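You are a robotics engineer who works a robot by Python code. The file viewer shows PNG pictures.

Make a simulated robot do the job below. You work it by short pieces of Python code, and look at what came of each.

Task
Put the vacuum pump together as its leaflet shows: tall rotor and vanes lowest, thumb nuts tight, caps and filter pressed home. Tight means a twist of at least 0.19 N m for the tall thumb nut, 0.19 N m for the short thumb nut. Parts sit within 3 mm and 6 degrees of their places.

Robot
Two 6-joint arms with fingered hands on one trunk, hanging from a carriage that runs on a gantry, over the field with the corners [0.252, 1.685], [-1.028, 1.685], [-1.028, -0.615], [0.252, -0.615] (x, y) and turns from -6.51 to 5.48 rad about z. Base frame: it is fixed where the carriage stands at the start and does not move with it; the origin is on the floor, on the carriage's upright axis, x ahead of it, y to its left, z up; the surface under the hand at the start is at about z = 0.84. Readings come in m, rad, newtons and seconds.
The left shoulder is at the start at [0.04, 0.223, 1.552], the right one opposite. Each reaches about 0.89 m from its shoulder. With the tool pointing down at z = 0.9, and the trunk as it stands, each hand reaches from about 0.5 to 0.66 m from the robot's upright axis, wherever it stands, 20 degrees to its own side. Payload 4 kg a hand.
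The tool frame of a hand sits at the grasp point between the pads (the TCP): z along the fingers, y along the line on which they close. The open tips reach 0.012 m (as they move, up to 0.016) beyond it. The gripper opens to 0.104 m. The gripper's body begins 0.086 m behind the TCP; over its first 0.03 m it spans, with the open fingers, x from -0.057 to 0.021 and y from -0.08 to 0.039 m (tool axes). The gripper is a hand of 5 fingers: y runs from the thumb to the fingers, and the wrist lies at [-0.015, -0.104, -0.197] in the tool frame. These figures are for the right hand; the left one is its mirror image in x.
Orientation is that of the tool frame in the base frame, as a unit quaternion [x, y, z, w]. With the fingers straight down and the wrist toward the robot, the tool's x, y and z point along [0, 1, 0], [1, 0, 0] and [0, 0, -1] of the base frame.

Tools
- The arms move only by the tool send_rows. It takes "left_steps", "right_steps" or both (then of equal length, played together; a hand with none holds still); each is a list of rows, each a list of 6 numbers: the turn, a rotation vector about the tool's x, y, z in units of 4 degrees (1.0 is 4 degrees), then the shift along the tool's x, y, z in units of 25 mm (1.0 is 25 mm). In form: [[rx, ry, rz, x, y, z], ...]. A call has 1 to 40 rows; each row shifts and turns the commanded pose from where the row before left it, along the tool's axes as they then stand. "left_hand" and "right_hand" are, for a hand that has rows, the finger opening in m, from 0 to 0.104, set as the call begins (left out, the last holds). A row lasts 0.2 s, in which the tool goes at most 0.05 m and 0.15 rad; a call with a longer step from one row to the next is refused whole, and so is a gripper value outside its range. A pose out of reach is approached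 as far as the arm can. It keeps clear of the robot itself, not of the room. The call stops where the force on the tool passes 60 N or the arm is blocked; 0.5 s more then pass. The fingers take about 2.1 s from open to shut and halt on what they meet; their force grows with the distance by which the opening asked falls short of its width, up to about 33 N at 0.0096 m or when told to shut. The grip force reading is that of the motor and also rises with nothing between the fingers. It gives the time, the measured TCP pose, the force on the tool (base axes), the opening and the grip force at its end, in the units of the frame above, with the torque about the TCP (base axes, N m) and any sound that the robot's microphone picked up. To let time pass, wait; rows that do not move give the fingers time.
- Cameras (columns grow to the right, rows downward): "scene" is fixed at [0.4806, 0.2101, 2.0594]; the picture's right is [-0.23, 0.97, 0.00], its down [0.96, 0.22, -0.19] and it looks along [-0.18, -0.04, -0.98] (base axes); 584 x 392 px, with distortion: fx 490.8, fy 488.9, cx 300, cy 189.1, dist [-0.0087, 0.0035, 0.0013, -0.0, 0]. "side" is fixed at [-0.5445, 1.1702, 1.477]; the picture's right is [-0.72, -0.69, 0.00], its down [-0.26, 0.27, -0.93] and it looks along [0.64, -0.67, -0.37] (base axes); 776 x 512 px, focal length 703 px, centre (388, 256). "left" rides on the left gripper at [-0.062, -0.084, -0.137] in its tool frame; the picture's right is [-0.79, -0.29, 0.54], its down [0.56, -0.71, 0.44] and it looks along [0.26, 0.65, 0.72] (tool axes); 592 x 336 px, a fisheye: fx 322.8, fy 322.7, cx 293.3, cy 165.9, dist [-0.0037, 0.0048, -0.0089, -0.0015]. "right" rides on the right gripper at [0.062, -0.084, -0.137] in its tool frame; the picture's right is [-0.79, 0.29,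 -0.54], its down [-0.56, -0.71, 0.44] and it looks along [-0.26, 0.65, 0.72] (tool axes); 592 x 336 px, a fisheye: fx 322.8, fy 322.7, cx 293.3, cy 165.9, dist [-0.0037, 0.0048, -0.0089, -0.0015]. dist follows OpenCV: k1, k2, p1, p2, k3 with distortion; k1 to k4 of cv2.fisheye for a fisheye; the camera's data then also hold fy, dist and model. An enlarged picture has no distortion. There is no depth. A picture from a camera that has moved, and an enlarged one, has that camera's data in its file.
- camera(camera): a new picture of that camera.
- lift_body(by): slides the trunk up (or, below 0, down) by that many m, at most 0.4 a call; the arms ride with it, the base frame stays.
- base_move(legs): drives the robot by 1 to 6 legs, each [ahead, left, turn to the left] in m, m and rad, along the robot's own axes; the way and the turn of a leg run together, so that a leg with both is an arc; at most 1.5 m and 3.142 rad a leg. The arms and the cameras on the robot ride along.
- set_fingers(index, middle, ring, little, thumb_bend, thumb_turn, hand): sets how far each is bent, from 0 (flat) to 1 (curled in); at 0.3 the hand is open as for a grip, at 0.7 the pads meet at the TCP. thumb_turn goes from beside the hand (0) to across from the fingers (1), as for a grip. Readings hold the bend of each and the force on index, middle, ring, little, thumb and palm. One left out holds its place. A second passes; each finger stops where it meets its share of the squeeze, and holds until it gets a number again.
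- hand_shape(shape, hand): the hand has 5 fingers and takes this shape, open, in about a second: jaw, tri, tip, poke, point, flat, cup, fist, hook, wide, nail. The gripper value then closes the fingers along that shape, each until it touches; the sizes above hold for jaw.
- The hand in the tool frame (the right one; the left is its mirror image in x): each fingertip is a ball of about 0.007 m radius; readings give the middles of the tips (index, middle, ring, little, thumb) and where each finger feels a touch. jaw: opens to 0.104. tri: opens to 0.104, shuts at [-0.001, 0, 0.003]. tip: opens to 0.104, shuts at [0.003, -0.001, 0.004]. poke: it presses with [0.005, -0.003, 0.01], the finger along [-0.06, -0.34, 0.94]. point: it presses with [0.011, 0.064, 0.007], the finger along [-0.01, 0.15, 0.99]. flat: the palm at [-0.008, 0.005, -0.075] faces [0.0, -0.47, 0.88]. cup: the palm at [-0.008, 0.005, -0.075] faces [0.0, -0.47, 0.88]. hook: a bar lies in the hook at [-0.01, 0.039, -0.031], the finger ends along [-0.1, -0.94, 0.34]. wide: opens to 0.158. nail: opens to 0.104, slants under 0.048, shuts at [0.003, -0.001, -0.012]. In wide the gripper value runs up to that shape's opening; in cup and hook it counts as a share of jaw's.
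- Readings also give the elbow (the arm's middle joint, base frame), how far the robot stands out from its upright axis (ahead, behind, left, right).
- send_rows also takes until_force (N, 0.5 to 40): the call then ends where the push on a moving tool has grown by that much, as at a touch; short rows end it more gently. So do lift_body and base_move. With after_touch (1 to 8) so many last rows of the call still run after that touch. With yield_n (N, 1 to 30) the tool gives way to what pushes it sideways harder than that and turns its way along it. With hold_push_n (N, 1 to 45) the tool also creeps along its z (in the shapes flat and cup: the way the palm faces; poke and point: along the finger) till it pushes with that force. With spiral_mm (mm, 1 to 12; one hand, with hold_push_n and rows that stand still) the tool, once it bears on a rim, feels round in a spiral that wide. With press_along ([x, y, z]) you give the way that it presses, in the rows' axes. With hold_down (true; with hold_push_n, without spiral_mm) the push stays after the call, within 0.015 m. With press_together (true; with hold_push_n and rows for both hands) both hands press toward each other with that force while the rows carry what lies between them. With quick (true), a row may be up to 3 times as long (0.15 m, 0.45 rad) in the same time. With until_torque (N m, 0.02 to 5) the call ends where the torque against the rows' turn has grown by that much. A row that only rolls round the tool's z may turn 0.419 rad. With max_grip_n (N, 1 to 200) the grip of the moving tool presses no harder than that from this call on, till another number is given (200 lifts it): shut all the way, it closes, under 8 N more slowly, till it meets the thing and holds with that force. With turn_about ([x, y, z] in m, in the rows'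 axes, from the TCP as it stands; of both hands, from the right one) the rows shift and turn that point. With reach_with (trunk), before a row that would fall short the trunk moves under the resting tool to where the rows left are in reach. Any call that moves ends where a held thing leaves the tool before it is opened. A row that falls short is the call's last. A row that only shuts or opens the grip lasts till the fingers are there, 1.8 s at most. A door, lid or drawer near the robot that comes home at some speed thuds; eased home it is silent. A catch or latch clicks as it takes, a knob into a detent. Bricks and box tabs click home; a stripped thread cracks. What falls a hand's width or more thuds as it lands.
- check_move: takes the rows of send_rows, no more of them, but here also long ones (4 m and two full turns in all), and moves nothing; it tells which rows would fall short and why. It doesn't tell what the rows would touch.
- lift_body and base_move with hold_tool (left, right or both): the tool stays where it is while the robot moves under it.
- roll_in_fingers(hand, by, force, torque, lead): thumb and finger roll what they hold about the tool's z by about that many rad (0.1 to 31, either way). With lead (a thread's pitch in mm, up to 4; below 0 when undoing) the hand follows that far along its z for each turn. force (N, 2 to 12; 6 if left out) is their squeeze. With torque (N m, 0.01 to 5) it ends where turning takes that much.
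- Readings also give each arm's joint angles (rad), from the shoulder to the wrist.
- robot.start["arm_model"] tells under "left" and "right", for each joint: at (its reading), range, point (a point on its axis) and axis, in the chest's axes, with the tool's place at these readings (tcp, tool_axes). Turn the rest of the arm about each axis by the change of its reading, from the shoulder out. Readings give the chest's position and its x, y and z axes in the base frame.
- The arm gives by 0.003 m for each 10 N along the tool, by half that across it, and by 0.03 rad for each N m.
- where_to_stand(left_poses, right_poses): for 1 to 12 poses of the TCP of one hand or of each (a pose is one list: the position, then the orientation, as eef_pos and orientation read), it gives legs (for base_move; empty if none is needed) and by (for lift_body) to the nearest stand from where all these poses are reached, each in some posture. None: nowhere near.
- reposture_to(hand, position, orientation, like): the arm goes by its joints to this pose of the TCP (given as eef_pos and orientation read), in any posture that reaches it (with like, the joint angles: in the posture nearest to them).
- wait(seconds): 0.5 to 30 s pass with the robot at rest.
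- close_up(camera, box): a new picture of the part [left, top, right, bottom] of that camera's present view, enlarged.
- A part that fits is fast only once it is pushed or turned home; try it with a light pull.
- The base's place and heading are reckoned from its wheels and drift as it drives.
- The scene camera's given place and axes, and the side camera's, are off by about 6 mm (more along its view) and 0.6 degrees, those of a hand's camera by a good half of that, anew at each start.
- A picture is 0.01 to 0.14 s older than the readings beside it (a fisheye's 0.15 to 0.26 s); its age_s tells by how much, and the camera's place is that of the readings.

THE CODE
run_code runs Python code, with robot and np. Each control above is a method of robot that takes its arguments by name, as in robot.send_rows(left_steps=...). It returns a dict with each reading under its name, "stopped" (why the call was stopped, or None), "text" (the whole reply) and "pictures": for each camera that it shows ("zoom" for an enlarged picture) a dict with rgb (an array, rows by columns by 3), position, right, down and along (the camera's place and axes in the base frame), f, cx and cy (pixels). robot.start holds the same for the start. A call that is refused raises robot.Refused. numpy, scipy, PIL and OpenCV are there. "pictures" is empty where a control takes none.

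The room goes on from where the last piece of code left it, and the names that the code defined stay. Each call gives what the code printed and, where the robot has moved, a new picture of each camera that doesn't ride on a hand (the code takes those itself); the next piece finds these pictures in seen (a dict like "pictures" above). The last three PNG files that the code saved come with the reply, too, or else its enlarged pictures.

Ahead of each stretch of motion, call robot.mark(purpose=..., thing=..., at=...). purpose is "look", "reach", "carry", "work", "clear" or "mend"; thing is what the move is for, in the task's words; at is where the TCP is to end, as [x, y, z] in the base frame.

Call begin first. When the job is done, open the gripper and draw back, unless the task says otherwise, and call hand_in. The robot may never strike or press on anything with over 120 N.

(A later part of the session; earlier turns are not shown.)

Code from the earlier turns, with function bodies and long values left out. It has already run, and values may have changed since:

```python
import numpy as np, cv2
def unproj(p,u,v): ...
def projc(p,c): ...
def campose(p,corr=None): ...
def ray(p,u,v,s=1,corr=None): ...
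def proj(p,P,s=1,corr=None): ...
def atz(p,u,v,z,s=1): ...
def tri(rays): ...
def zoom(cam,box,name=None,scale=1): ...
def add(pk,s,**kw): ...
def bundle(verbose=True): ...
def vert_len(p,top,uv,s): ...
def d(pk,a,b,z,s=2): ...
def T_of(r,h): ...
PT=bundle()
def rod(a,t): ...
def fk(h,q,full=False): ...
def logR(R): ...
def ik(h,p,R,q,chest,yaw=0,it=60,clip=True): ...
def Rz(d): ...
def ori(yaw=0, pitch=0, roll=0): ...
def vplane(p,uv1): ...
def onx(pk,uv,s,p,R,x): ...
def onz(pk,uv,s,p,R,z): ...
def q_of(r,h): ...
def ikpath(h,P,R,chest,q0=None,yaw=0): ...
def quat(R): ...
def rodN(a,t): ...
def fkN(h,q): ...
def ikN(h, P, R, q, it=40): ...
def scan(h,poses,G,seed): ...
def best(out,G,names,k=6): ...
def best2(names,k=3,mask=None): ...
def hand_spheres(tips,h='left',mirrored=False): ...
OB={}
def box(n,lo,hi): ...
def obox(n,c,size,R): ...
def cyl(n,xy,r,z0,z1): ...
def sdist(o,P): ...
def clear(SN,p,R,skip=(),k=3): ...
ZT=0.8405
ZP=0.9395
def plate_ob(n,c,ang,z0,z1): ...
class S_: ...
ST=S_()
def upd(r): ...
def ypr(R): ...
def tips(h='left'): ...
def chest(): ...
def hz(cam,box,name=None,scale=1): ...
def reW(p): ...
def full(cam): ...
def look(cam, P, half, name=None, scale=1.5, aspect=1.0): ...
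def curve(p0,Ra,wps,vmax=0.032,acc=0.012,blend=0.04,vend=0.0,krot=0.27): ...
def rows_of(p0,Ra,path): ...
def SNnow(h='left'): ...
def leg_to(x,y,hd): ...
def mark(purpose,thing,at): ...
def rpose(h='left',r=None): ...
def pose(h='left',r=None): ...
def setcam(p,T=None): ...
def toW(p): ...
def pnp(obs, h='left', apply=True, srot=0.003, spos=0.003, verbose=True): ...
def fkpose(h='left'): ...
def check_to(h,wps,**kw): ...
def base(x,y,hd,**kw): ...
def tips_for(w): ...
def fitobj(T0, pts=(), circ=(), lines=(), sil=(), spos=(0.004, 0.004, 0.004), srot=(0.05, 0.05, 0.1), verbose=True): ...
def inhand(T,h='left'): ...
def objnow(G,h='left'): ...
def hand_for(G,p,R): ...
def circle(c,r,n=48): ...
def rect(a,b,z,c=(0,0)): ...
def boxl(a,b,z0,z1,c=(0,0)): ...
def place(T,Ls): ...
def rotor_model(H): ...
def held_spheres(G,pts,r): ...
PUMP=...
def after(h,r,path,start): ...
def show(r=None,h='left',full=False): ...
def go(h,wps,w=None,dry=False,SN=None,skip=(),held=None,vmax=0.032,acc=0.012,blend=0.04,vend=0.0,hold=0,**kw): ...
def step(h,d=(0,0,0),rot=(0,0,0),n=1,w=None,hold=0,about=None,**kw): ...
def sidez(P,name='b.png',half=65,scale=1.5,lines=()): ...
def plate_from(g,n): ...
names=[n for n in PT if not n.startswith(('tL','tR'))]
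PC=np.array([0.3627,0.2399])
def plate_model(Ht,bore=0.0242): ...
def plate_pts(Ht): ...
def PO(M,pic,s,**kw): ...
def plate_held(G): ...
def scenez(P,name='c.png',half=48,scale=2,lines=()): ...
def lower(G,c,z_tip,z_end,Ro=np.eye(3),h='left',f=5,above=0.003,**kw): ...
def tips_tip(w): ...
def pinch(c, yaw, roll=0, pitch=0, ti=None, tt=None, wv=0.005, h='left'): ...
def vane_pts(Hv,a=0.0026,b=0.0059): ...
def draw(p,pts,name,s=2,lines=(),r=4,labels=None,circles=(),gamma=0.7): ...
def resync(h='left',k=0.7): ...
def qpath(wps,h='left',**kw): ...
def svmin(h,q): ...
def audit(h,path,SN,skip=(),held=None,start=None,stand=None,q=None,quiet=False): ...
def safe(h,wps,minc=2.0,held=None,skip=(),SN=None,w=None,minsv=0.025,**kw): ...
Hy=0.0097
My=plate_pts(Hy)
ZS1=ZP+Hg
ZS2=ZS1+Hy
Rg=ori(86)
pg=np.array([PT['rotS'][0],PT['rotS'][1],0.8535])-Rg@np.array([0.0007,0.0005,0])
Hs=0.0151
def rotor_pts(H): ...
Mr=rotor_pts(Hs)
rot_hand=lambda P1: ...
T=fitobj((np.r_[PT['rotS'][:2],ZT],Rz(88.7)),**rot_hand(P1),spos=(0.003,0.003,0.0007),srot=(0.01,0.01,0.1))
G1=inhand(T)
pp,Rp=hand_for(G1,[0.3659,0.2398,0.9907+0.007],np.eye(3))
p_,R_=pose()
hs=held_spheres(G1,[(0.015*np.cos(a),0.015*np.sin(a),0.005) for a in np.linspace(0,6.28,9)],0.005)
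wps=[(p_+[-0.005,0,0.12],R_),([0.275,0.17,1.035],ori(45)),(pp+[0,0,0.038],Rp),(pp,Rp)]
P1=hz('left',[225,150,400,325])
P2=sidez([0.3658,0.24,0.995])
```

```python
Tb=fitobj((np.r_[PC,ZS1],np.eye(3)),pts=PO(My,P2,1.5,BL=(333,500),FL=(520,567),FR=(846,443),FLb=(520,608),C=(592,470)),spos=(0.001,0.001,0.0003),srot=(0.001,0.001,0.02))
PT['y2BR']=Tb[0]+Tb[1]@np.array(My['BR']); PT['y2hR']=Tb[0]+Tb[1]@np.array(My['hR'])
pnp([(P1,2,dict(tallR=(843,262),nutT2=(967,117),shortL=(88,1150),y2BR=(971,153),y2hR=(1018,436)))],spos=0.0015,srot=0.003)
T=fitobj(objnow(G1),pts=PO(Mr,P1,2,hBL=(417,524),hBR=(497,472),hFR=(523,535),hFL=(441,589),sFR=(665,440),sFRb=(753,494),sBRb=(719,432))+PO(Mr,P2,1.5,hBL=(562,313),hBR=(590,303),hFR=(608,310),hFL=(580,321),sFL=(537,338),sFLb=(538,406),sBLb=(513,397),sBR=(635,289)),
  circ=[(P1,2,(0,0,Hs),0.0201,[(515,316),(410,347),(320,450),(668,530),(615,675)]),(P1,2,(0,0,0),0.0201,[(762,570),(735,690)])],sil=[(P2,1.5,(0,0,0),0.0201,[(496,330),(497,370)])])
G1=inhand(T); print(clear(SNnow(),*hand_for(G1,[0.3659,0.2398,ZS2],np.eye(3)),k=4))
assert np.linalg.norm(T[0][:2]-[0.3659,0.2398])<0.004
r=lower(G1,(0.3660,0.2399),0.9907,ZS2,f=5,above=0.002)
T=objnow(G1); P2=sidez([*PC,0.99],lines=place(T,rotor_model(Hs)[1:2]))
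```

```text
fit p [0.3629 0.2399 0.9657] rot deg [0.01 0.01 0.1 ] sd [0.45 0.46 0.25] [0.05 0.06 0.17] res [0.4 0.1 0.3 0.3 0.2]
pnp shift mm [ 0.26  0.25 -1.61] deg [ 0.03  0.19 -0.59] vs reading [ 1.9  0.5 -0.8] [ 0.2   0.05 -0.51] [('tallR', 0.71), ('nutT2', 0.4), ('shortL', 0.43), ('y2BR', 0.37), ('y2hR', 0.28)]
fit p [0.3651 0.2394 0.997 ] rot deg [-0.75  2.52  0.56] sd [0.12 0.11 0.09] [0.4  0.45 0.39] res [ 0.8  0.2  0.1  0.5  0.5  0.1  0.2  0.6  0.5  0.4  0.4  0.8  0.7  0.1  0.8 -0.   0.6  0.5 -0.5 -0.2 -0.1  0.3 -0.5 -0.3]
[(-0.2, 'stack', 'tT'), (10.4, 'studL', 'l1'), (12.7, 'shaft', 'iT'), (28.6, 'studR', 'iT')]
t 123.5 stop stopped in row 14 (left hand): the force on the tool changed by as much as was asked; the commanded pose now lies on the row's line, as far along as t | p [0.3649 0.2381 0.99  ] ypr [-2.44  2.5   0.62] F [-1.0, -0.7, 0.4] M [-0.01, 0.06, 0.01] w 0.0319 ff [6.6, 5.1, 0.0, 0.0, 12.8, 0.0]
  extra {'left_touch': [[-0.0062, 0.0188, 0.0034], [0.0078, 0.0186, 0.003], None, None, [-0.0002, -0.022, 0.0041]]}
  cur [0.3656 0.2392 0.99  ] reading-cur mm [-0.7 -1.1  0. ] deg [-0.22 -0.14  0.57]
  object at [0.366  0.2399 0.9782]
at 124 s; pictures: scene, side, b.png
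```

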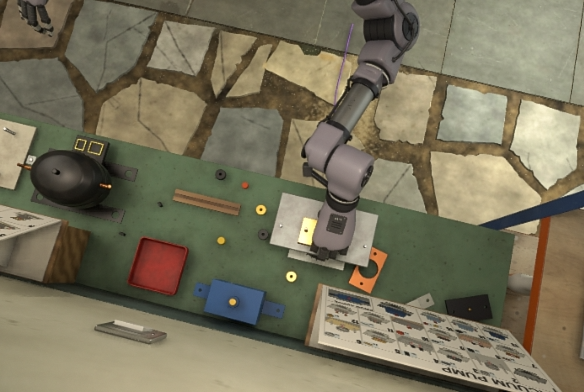

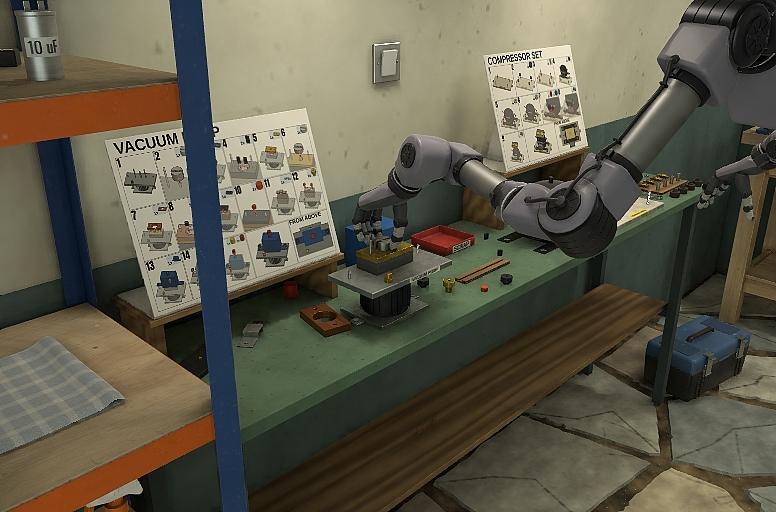

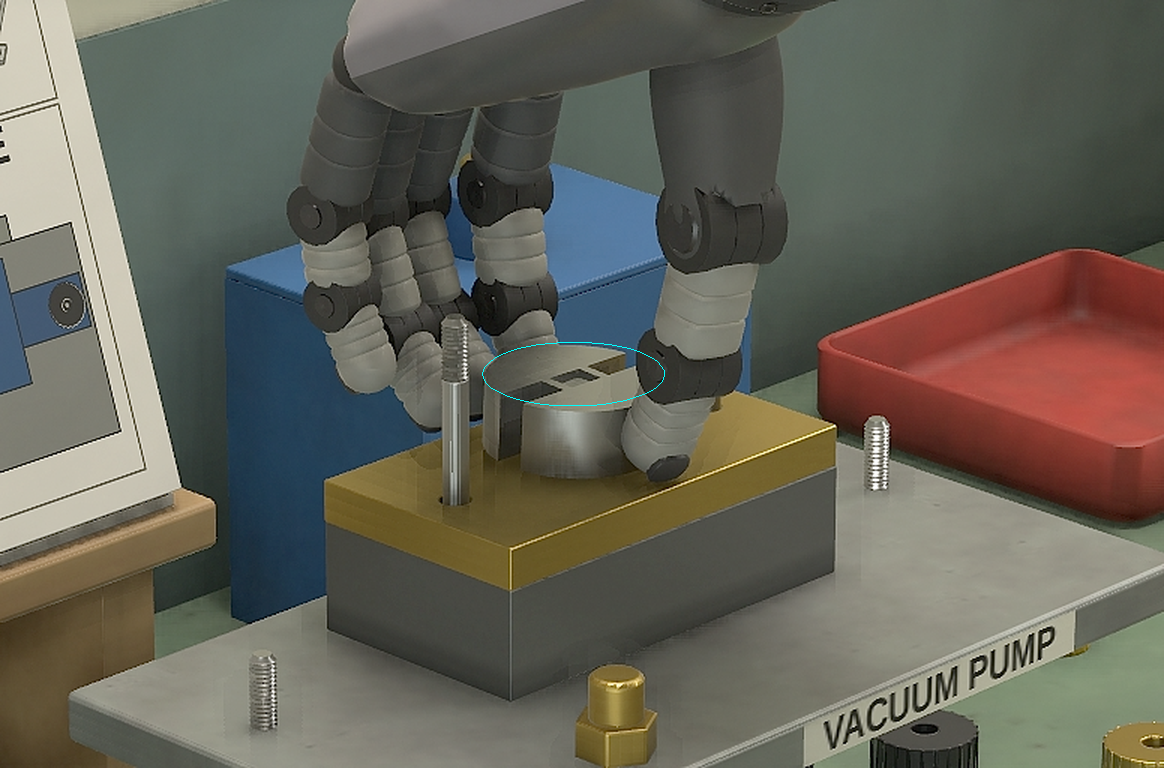

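```python
cyl('rotS',PT['shaft'],0.0201,ZS2,ZS2+Hs)
p_,R_=pose(); wps=[(p_+[0,0,0.04],R_),([0.375,0.30,1.045],ori(0,5))]
mark('clear','short rotor',wps[-1][0])
safe('left',wps,w=0.05,pre=2,blend=0.02,minc=-1,max_grip_n=200)
mark('reach','orange chamber',[0.404,0.38,0.853])
r=upd(robot.hand_shape(shape='poke',hand='left')); show(r,full=True)
p_,R_=pose(); P2=look('side',p_+[0,0,0.0],80,aspect=0.66); S,N=SNnow(); draw(P2,[],'b.png',1.5,circles=[(p_+R_@s[:3],s[3]) for s,n in zip(S,N) if n[0] in 'it'][::4])
```

```text
rows 6 ik err 0.0000 margin 0.73 dq 0.08 sv 0.069@5 clear [(4.3, 'rotS', 't2', 0), (5.1, 'stack', 'tT', 0), (18.8, 'studL', 'tT', 3), (21.0, 'shaft', 't2', 0)] arm (152.4, 'studL', 'arm')
t 126.7 stop  | p [0.3729 0.3006 1.0455] ypr [ 0.57  5.19 -0.03] F [-0.1, 0.1, 0.4] M [-0.05, 0.02, 0.01] w 0.0505 ff [0.0, 0.0, 0.1, 0.1, 0.0, 0.0]
  cur [0.375 0.3   1.045] reading-cur mm [-2.1  0.6  0.5] deg [-0.02 -0.19  0.57]
t 128.2 stop  | p [0.373  0.3006 1.0455] ypr [ 0.57  5.19 -0.03] F [0.3, 0.1, -0.1] M [-0.04, 0.0, 0.0] w 0.0 ff [0.0, 0.0, 0.1, 0.0, 0.0, 0.0]
  tips [[-0.0063, 0.0024, 0.0038], [0.0105, -0.0041, -0.0426], [0.0261, -0.0072, -0.0511], [0.0424, -0.0097, -0.0552], [-0.0136, -0.0004, -0.0363]] bend [0.7, 0.9, 0.92, 0.92, 1.0, 0.9] q [-0.045, 1.005, 0.0, 1.733, 0.707, -0.93, 0.45] chest [-0.235, -0.1514, 1.4025]
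at 128 s; pictures: scene, side, b.png
```

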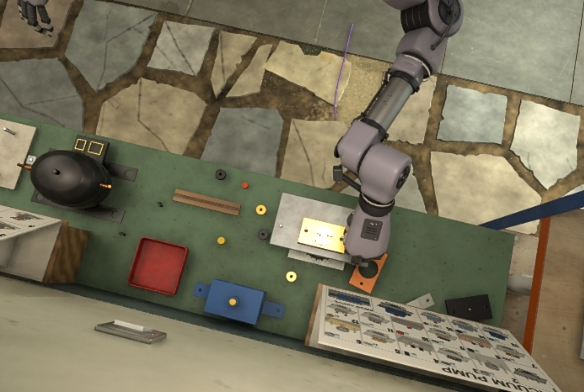

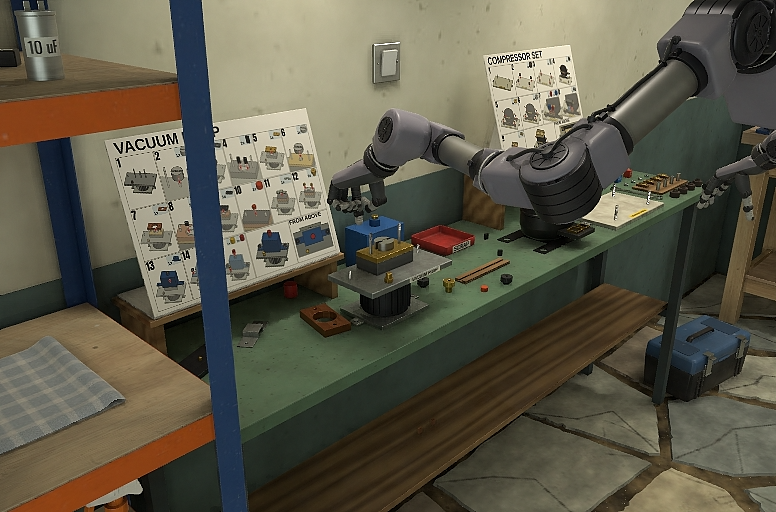

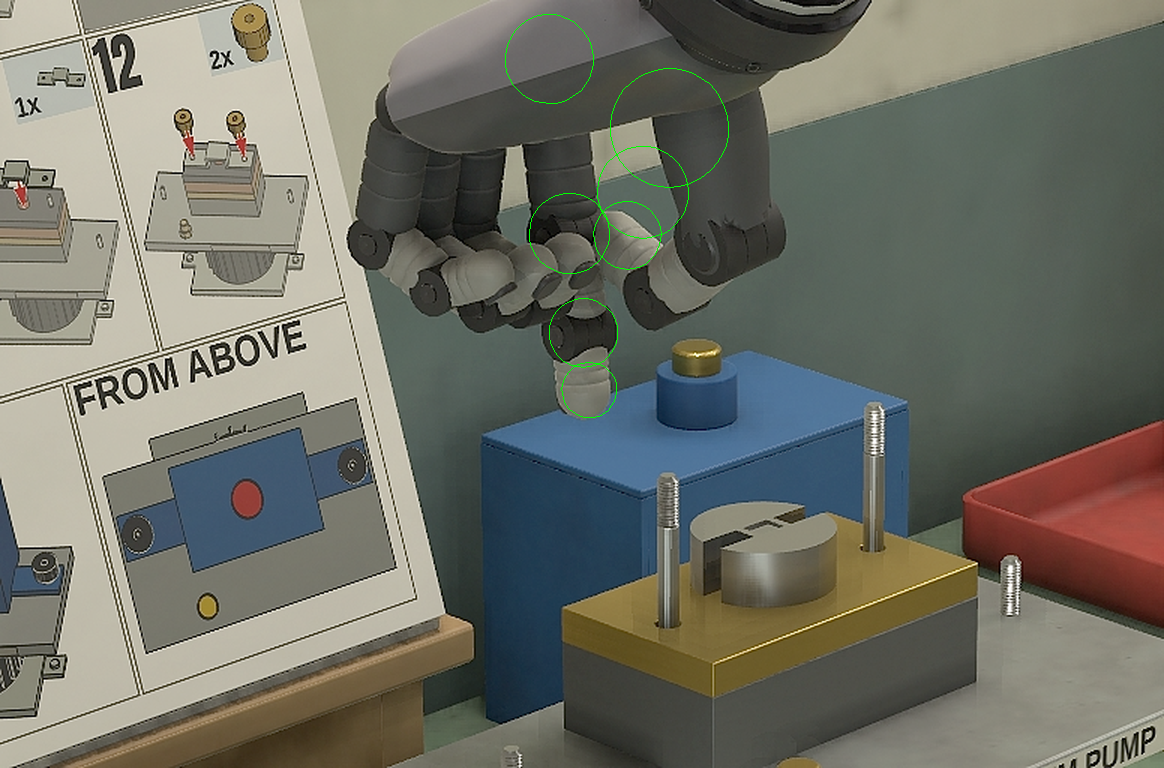

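```python
def SNpoke(h='left'):
    S,N=SNnow(h); k=[i for i,n in enumerate(N) if n[0]!='t']; ch=np.array([[-0.005,-0.03,-0.095,0.018],[-0.008,-0.04,-0.05,0.014],[-0.01,-0.017,-0.026,0.011],[-0.0136,0,-0.036,0.008]])
    ex=np.array([ch[j]*(1-u)+ch[j+1]*u for j in range(3) for u in np.linspace(0,1,5)])
    if h=='right': ex[:,0]*=-1
    return np.vstack([S[k],ex]),[N[i] for i in k]+['th']*len(ex)
resync(k=0.7)
def tipat(P,R,i=0,h='left'): return (np.array(P)-R@tips(h)[i],R)
oc=np.array([0.4041,0.3679]); oe=np.array([0.335,0.462]); u=(oe-oc)/np.linalg.norm(oe-oc)
w1=[tipat([0.395,0.385,0.99],ori(0,8)),tipat([0.401,0.379,0.89],ori(0,8)),tipat([0.401,0.379,0.851],ori(0,8))]
safe('left',w1,SN=SNpoke(),skip=['orange'],blend=0.03)
mark('work','orange chamber',np.r_[oe,0.853])
w2=[tipat([*(oc+u*0.045),0.851],ori(5,8)),tipat([*(oe+u*0.017),0.851],ori(45,5))]
safe('left',w2,SN=SNpoke(),skip=['orange'],blend=0.02,vmax=0.018,acc=0.005)
P3=scenez([*oe,0.856],half=56); P2=sidez([*oe,0.856])
```

```text
rows 10 ik err 0.0000 margin 0.73 dq 0.14 sv 0.038@9 clear [(3.3, 'table', 'iT', 9), (8.3, 'plate', 'th', 9), (14.5, 'inlet', 'cam', 9), (21.9, 'sstudL', 'th', 8)] arm (57.6, 'plate', 'arm')
t 131.4 stop  | p [0.3974 0.3862 0.8538] ypr [ 0.42  8.27 -0.19] F [0.4, 0.2, 0.1] M [-0.02, -0.01, 0.03] w 0.0 ff [0.0, 0.0, 0.0, 0.0, 0.1, 0.1]
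  cur [0.3981 0.3853 0.8544] reading-cur mm [-0.7  0.9 -0.6] deg [-0.19 -0.27  0.39]
rows 18 ik err 0.0000 margin 0.74 dq 0.13 sv 0.038@0 clear [(3.3, 'table', 'iT', 4), (8.8, 'plate', 'th', 0), (14.8, 'inlet', 'cam', 0), (22.4, 'sstudL', 'th', 0)] arm (58.2, 'plate', 'arm')
t 135.3 stop  | p [0.3207 0.4774 0.8541] ypr [45.04  4.88 -0.09] F [1.1, -1.9, 0.0] M [-0.01, 0.03, 0.01] w 0.0 ff [1.9, 0.0, 0.0, 0.0, 0.0, 0.0]
  extra {'left_touch': [[0.0002, 0.0042, -0.0004], None, None, None, None]}
  cur [0.3208 0.4772 0.8541] reading-cur mm [-0.1  0.2 -0. ] deg [-0.15  0.02  0.03]
at 135 s; pictures: scene, side, c.png, b.png
```

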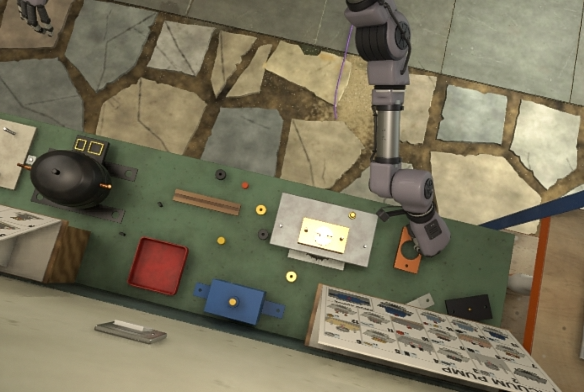

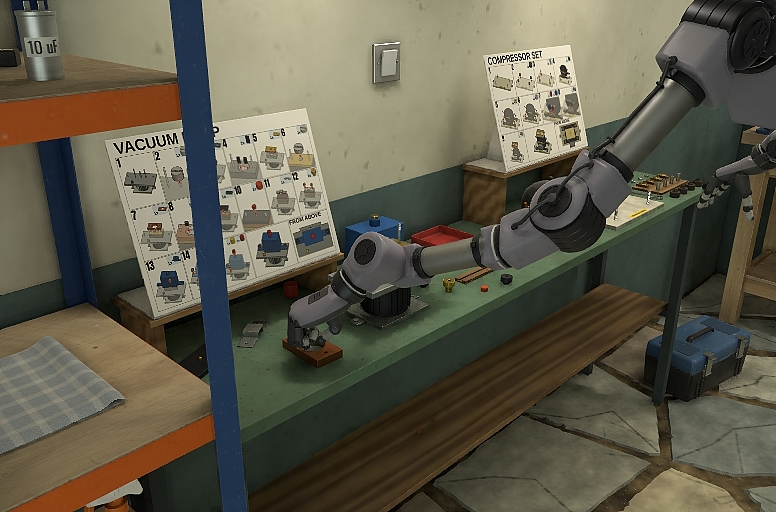

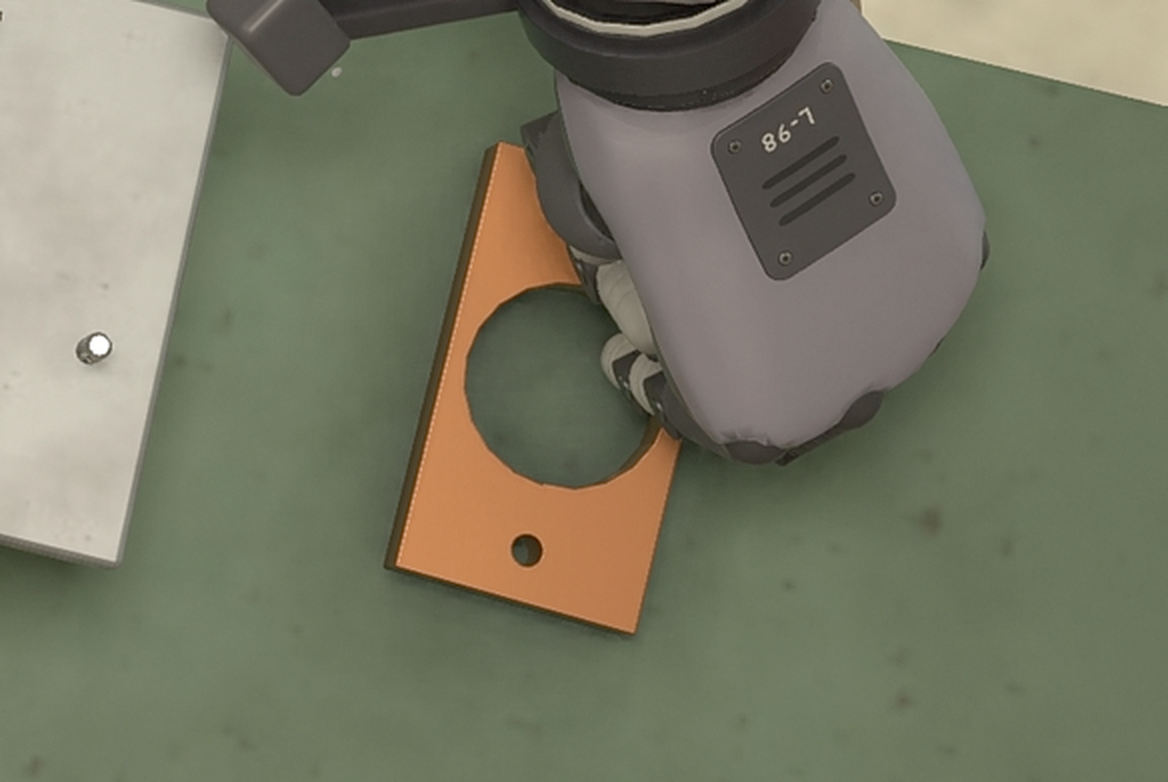

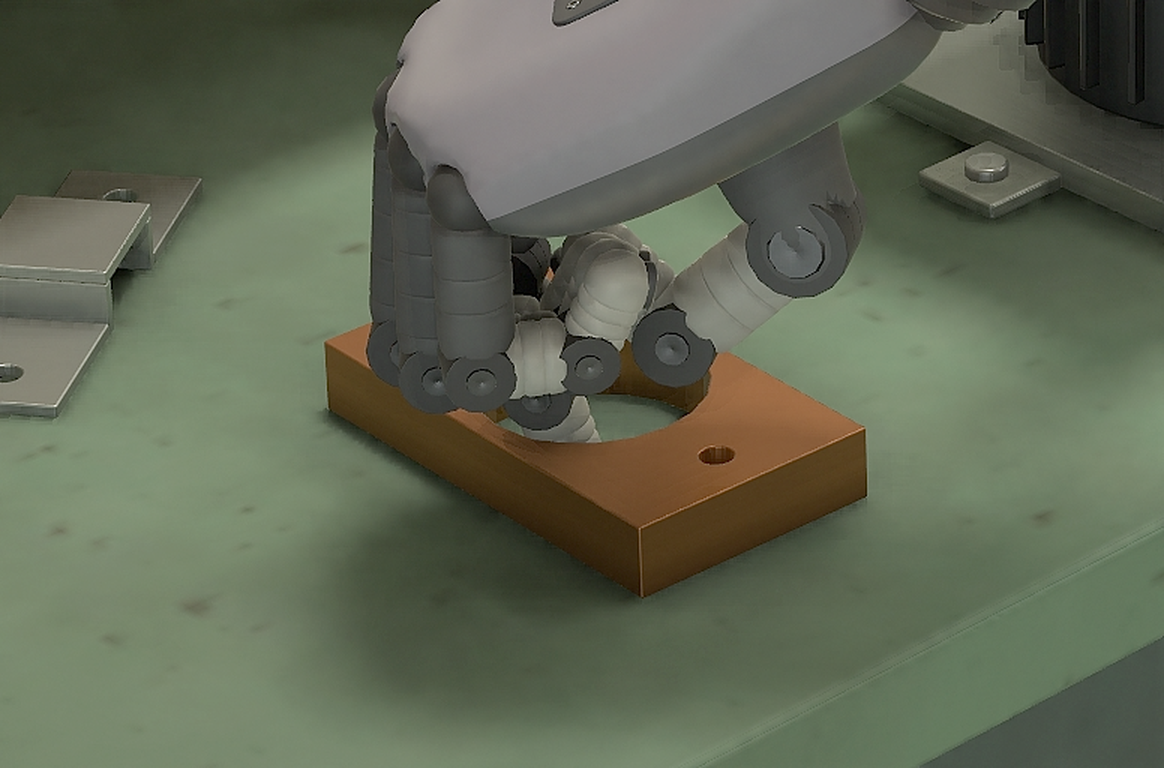

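```python
Ho=0.0156; Mo=plate_pts(Ho)
To=fitobj((np.r_[oe,ZT],Rz(90)),pts=PO(Mo,P3,2,hR=(527,550),FR=(397,567),BR=(636,632),FL=(499,143))+PO(Mo,P2,1.5,BL=(639,527),FL=(865,428),BR=(325,342),hL=(716,454),BLb=(642,597)),spos=(0.005,0.005,0.0005),srot=(0.003,0.003,0.1))
ao=np.degrees(logR(To[1])[2]); plate_ob('orange',To[0],ao,ZT,ZT+Ho)
Rg=ori(ao); pg=np.array([To[0][0],To[0][1],0.8532])-Rg@np.array([0.002,0,0])
p_,R_=pose(); wps=[(p_+[0.002,-0.003,0.028],R_),(pg+[0,0,0.04],Rg)]
print(clear(hand_spheres(tips_for(0.104)),pg+[0,0,0.04],Rg),clear(hand_spheres(tips_for(0.07)),pg,Rg,k=4))
mark('reach','orange chamber',pg)
safe('left',wps,SN=SNpoke(),skip=['orange'],blend=0.012)
r=upd(robot.hand_shape(shape='jaw',hand='left')); show(r)
P1=hz('left',[200,90,450,336]); draw(P1,[],'a.png',1.5,lines=place(To,plate_model(Ho)))
```

```text
fit p [0.3354 0.4586 0.8406] rot deg [ 0.14 -0.08 87.91] sd [0.11 0.1  0.13] [0.16 0.12 0.09] res [0.3 0.1 0.5 0.4 0.3 0.2 0.2 0.2 0.3]
[(37.5, 'orange', 'mT'), (41.1, 'table', 'mT'), (43.1, 'plate', 't1')] [(1.3, 'table', 'mT'), (3.9, 'orange', 't2'), (30.0, 'plate', 'ring'), (32.2, 'studL', 'wr')]
rows 10 ik err 0.0000 margin 0.64 dq 0.09 sv 0.053@9 clear [(6.4, 'table', 'iT', 0), (35.1, 'plate', 'cam', 0), (42.3, 'inlet', 'cam', 0), (47.3, 'studL', 'cam', 5)] arm (60.8, 'studL', 'arm')
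t 137.6 stop  | p [0.3371 0.458  0.893 ] ypr [88.28 -0.    0.  ] F [0.5, 0.1, 0.7] M [0.02, 0.0, 0.0] w 0.0 ff [0.0, 0.1, 0.0, 0.1, 0.0, 0.0]
  cur [0.3374 0.4585 0.8932] reading-cur mm [-0.3 -0.5 -0.2] deg [0.   0.   0.37]
t 138.5 stop  | p [0.3368 0.4581 0.8928] ypr [88.17  0.11  0.  ] F [0.3, 0.7, -0.1] M [0.0, 0.01, -0.01] w 0.095 ff [0.1, 0.1, 0.0, 0.0, 0.1, 0.1]
at 139 s; pictures: scene, side, a.png
```

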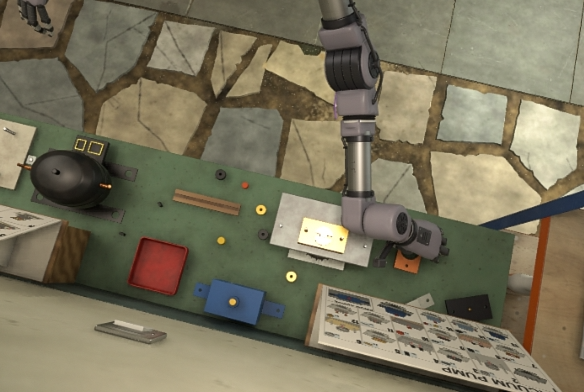

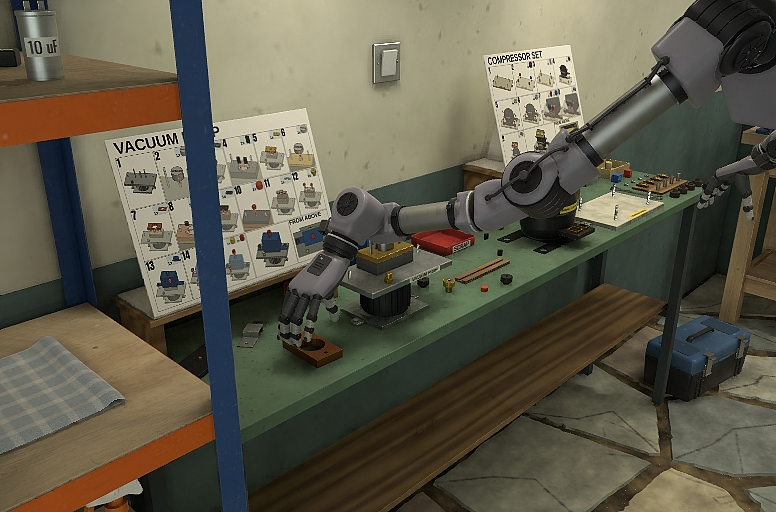

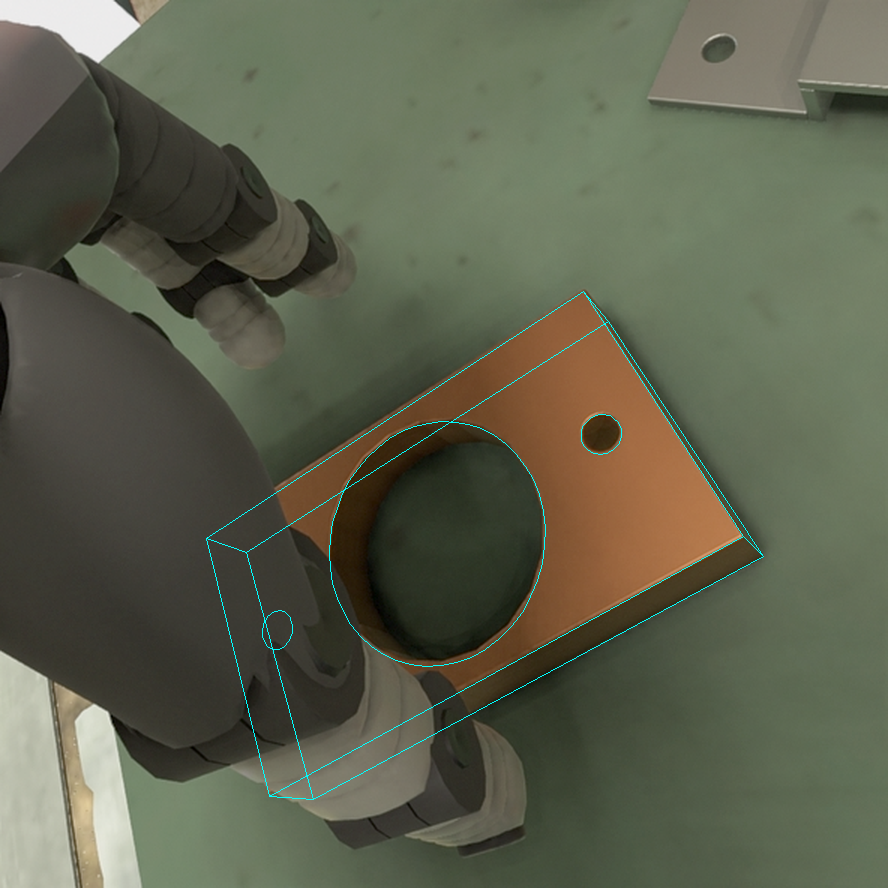

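```python
safe('left',[(pg+[0,0,0.0005],Rg)],w=0.068,minc=0,vmax=0.012,acc=0.005)
r=step('left',w=0.044,hold=2); print(tips())
G1=inhand(To); OB.pop('orange')
pp,Rp=hand_for(G1,[*PC,1.018+0.008],np.eye(3)); p_,R_=pose()
wps=[(p_+[0.002,0,0.04],R_),([0.35,0.445,0.98],ori(60)),([0.372,0.36,1.048],ori(22)),(pp+[0,0.0,0.006],Rp),(pp,Rp)]
mark('carry','orange chamber',pp+[0,0,-0.051])
safe('left',wps,held=plate_held(G1),skip=['table'],blend=[0.025,0.05,0.04,0.005],vmax=0.028,acc=0.008,hold=1); print(tips())
P2=sidez([*PC,1.01]); P3=scenez([*PC,1.03])
```

```text
rows 6 ik err 0.0000 margin 0.19 dq 0.12 sv 0.009@5 clear [(1.7, 'table', 'mT', 5), (3.3, 'orange', 't2', 5), (30.5, 'plate', 'ring', 5), (32.4, 'studL', 'wr', 5)] arm (40.1, 'studL', 'arm')
Traceback (most recent call last):
  File "code84", line 1, in <module>
    safe('left',[(pg+[0,0,0.0005],Rg)],w=0.068,minc=0,vmax=0.012,acc=0.005)
    ~~~~^^^^^^^^^^^^^^^^^^^^^^^^^^^^^^^^^^^^^^^^^^^^^^^^^^^^^^^^^^^^^^^^^^^
RuntimeError: not moved: (1.7, 'table', 'mT', 5) every row is in reach
at 139 s; pictures: scene, side
```

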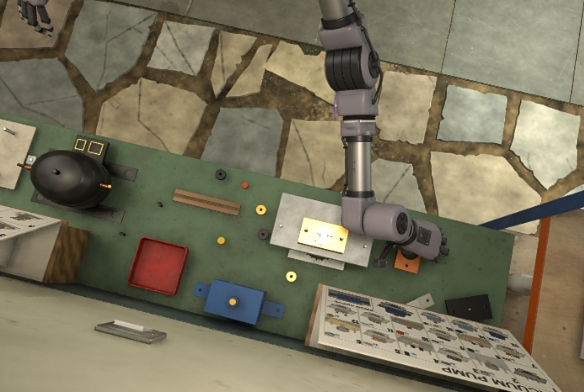

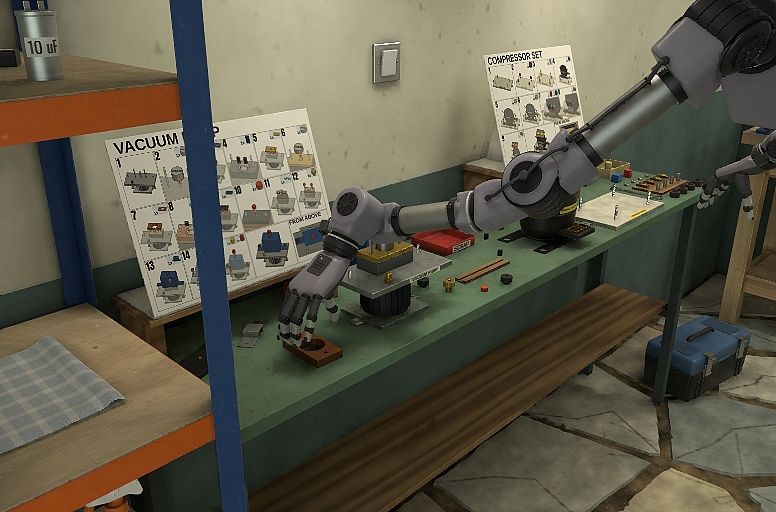

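```python
def lift(by,**kw):
    r=upd(robot.lift_body(by=by,**kw))
    if 'hold_tool' not in kw:
        for h in list(ST.cur): ST.cur[h]=(ST.cur[h][0]+[0,0,by],ST.cur[h][1])
    show(r); print('  chest',chest(),'reading-cur',np.round(1000*(rpose()[0]-pose()[0]),1)); return r
lift(-0.028)
safe('left',[(pg+[0,0,0.0005],Rg)],w=0.068,minc=0,vmax=0.004,acc=0.003)
r=step('left',w=0.044,hold=2); print(tips())
G1=inhand(To); OB.pop('orange')
pp,Rp=hand_for(G1,[*PC,1.018+0.008],np.eye(3)); p_,R_=pose()
wps=[(p_+[0.002,0,0.04],R_),([0.35,0.445,0.98],ori(60)),([0.372,0.36,1.048],ori(22)),(pp+[0,0.0,0.006],Rp),(pp,Rp)]
mark('carry','orange chamber',pp+[0,0,-0.051])
safe('left',wps,held=plate_held(G1),skip=['table'],blend=[0.025,0.05,0.04,0.005],vmax=0.028,acc=0.008,hold=1); print(tips())
P2=sidez([*PC,1.01]); P3=scenez([*PC,1.03])
```

```text
t 139.7 stop  | p [0.3374 0.4591 0.8647] ypr [88.17  0.11  0.  ] F [0.1, -0.4, -1.5] M [-0.02, 0.07, -0.02] w 0.0986 ff [0.0, 0.0, 0.1, 0.1, 0.0, 0.0]
  chest (array([-0.2349, -0.1522,  1.3752]), np.float64(-0.2088095146191985)) reading-cur [-0.   0.6 -0.5]
rows 5 ik err 0.0000 margin 0.56 dq 0.02 sv 0.045@4 clear [(1.7, 'table', 'mT', 4), (3.3, 'orange', 't2', 4), (30.5, 'plate', 'ring', 4), (32.4, 'studL', 'wr', 4)] arm (40.1, 'studL', 'arm')
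t 141.2 stop  | p [0.3363 0.4579 0.8538] ypr [88.17  0.11  0.  ] F [-0.4, 0.4, 0.0] M [-0.02, -0.01, 0.0] w 0.0691 ff [0.0, 0.1, 0.0, 0.0, 0.1, 0.0]
  cur [0.3374 0.4585 0.8537] reading-cur mm [-1.1 -0.6  0.1] deg [ 0.11 -0.    0.25]
t 142.9 stop  | p [0.3361 0.4582 0.8539] ypr [88.17  0.11  0.  ] F [-0.4, -0.4, 0.4] M [0.03, -0.04, -0.04] w 0.0477 ff [7.7, 4.7, 1.7, 0.0, 13.7, 0.0]
  extra {'left_mean force': [-0.08, -0.1, 0.04], 'left_touch': [[-0.0084, 0.0281, 0.0037], [0.0098, 0.0279, 0.0038], [0.0289, 0.0278, -0.0006], None, [0.0004, -0.0304, 0.0023]]}
  cur [0.3374 0.4585 0.8537] reading-cur mm [-1.3 -0.3  0.2] deg [ 0.11 -0.    0.25]
[[-0.0083  0.0325  0.004 ]
 [ 0.0101  0.0328  0.003 ]
 [ 0.0293  0.0339  0.0004]
 [ 0.0493  0.0263 -0.012 ]
 [-0.0002 -0.0343  0.0036]]
rows 24 ik err 0.0000 margin 0.59 dq 0.12 sv 0.049@0 clear [(8.0, 'studL', 'held', 23), (8.0, 'studR', 'held', 23), (31.9, 'plate', 'ring', 0), (35.0, 'shaft', 'held', 23)] arm (42.1, 'studL', 'arm')
t 148.1 stop  | p [0.3621 0.2374 1.0381] ypr [ 0.4  -0.   -0.32] F [0.4, 0.3, -4.4] M [-0.02, 0.01, 0.02] w 0.0488 ff [8.5, 5.9, 2.0, 0.1, 16.4, 0.1]
  extra {'left_touch': [[-0.0077, 0.0276, 0.004], [0.0104, 0.0286, 0.0041], [0.0289, 0.0285, -0.0002], None, [0.0002, -0.0299, 0.0026]]}
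  cur [0.3627 0.2379 1.0391] reading-cur mm [-0.6 -0.5 -1. ] deg [-0.29 -0.14  0.41]
[[-0.0084  0.032   0.0043]
 [ 0.0101  0.0328  0.003 ]
 [ 0.0296  0.0322  0.0001]
 [ 0.0479  0.0254 -0.0125]
 [-0.0002 -0.0343  0.0036]]
at 148 s; pictures: scene, side, b.png, c.png
```

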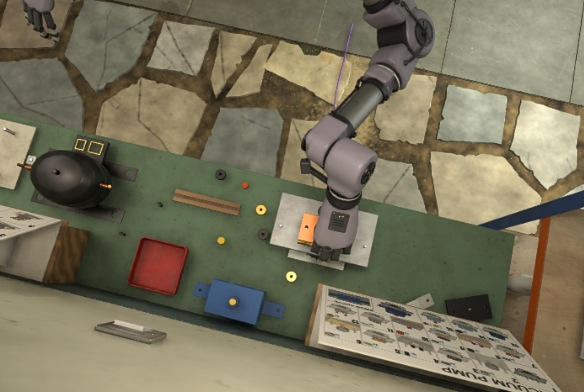

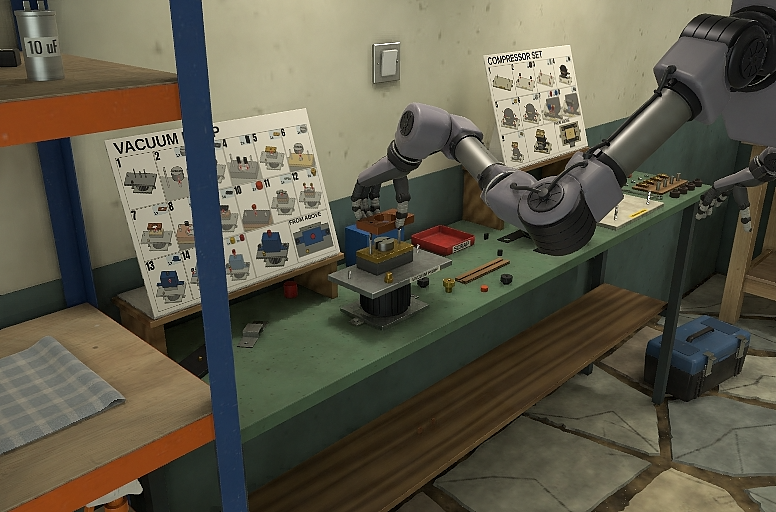

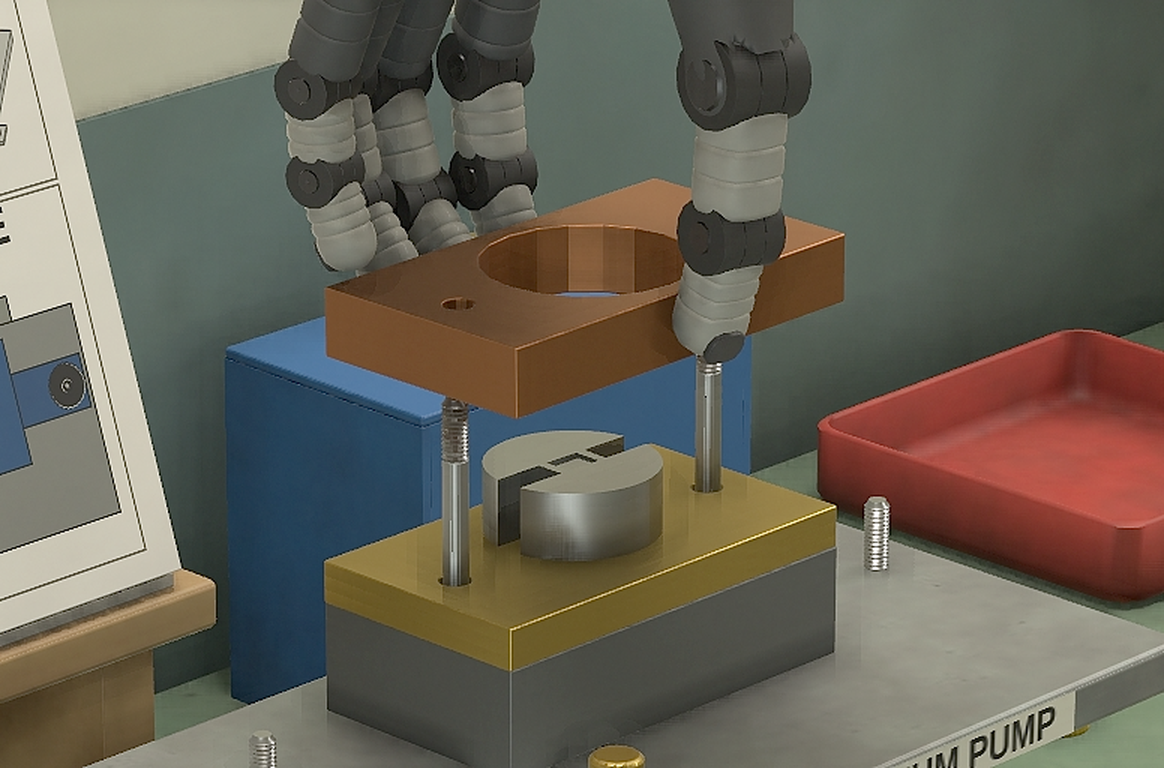

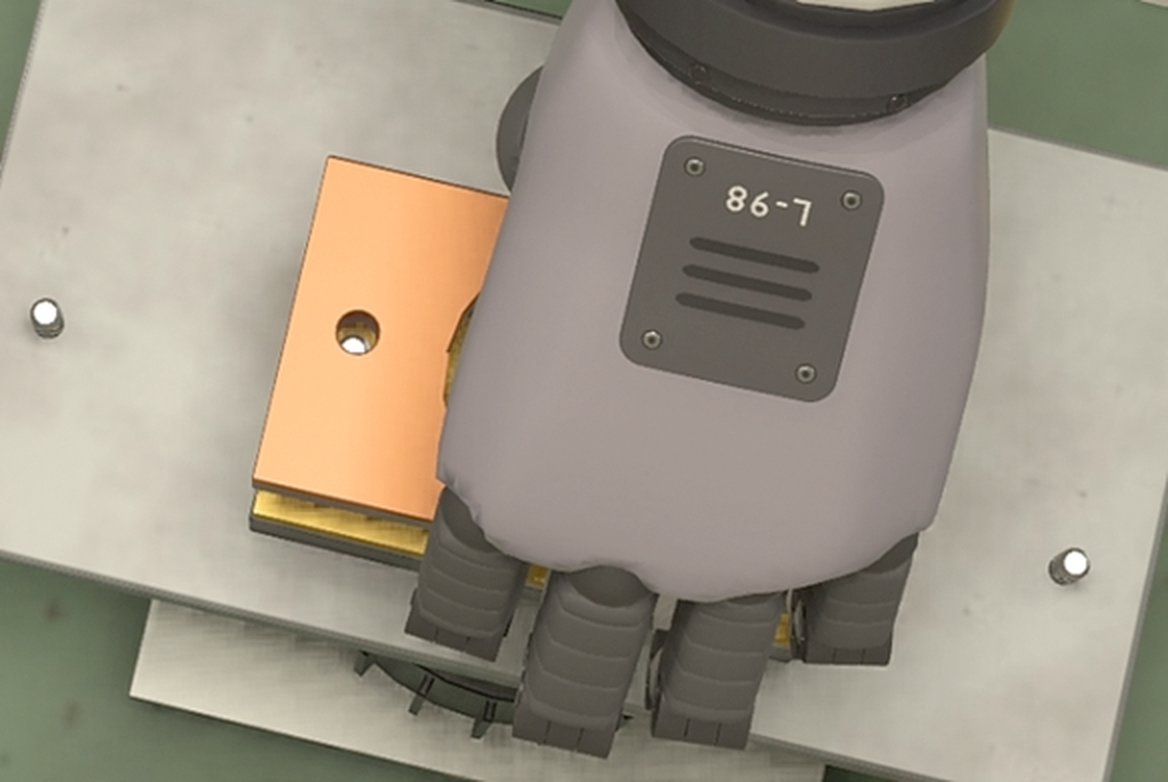

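```python
T=fitobj(objnow(G1),pts=PO(Mo,P2,1.5,BL=(325,288),FL=(517,349),FR=(845,234),BR=(656,178),FLb=(518,418),BLb=(326,355),FRb=(844,300),hL=(458,303))+PO(Mo,P3,2,FR=(329,156),BR=(253,480),hR=(357,332)))
G1=inhand(T); assert np.linalg.norm(T[0][:2]-PC)<0.004
r=lower(G1,PC+[0,0.0002],1.018,ZS2,f=7,above=0.002)
T=objnow(G1); P2=sidez([*PC,0.99],lines=place(T,plate_model(Ho,0)[1:2]))
```

```text
fit p [0.3615 0.24   1.024 ] rot deg [-0.11  0.03  0.63] sd [0.12 0.11 0.09] [0.1  0.17 0.11] res [0.3 0.2 0.3 0.3 0.3 0.3 0.3 0.3 0.3 0.4 0.1]
t 151.3 stop stopped in row 13 (left hand): the force on the tool changed by as much as was asked; the commanded pose now lies on the row's line, as far along as t | p [0.3631 0.2379 1.0171] ypr [-0.16 -0.    0.  ] F [-0.9, -1.1, -4.8] M [-0.05, -0.02, -0.06] w 0.0491 ff [9.4, 5.7, 2.0, 0.0, 18.0, 0.0]
  extra {'left_touch': [[-0.0077, 0.0276, 0.0038], [0.0101, 0.0271, 0.0041], [0.0293, 0.0269, -0.0002], None, [-0.0015, -0.0299, 0.0031]]}
  cur [0.3639 0.238  1.0171] reading-cur mm [-0.8 -0.1  0. ] deg [-0.08 -0.11  0.47]
  object at [0.3627 0.2401 1.002 ]
at 151 s; pictures: scene, side, b.png
```

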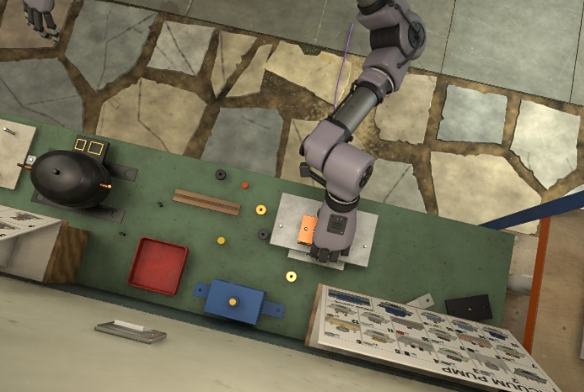

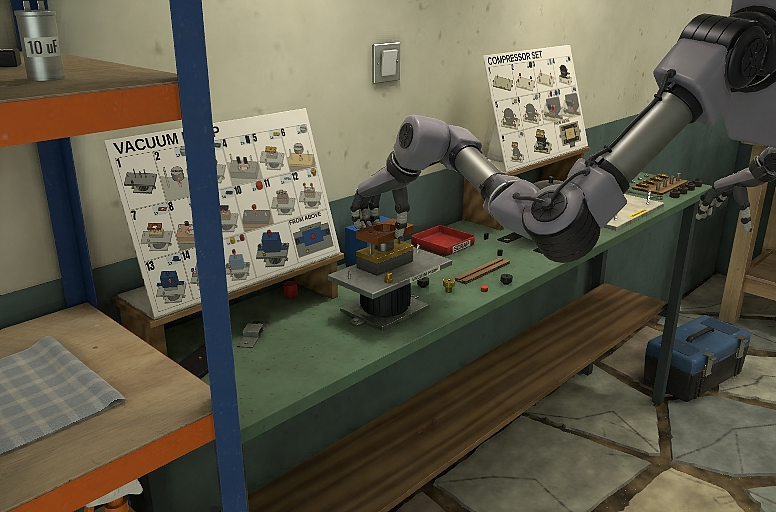

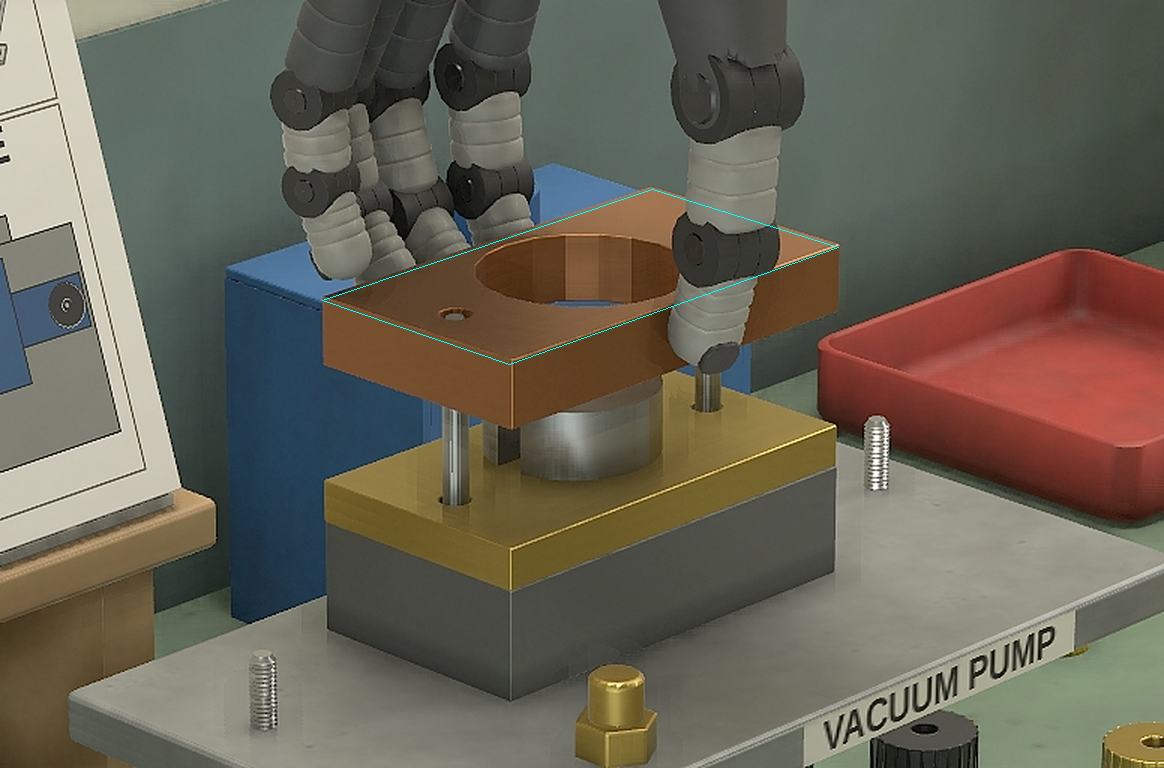

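```python
p_,R_=pose(); R2=Rz(-0.4)@R_; d_=np.array([-0.0004,-0.0005,0])
r=go('left',[(p_+d_+[0,0,0.0005],R2),(p_+d_+[0,0,-0.004],R2),(p_+d_+[0,0,-0.030],R2)],vmax=0.004,acc=0.001,vend=0.0015,blend=0.0003,until_force=8)
T=objnow(G1); print(T[0]); P2=sidez([*PC,0.99],lines=place(T,plate_model(Ho,0)[1:2]))
```

```text
t 153.7 stop  | p [0.3632 0.237  0.9891] ypr [-0.57 -0.    0.  ] F [-2.7, -0.8, -0.7] M [-0.04, -0.07, 0.05] w 0.0489 ff [9.0, 5.3, 1.7, 0.0, 18.6, 0.1]
  extra {'left_touch': [[-0.0075, 0.027, 0.0043], [0.0099, 0.0273, 0.0044], [0.0292, 0.0278, -0.0002], None, [0.0005, -0.0315, 0.0031]]}
  cur [0.3635 0.2375 0.9871] reading-cur mm [-0.3 -0.5  2. ] deg [-0.08 -0.11  0.46]
[0.3623 0.2396 0.972 ]
at 154 s; pictures: scene, side, b.png
```

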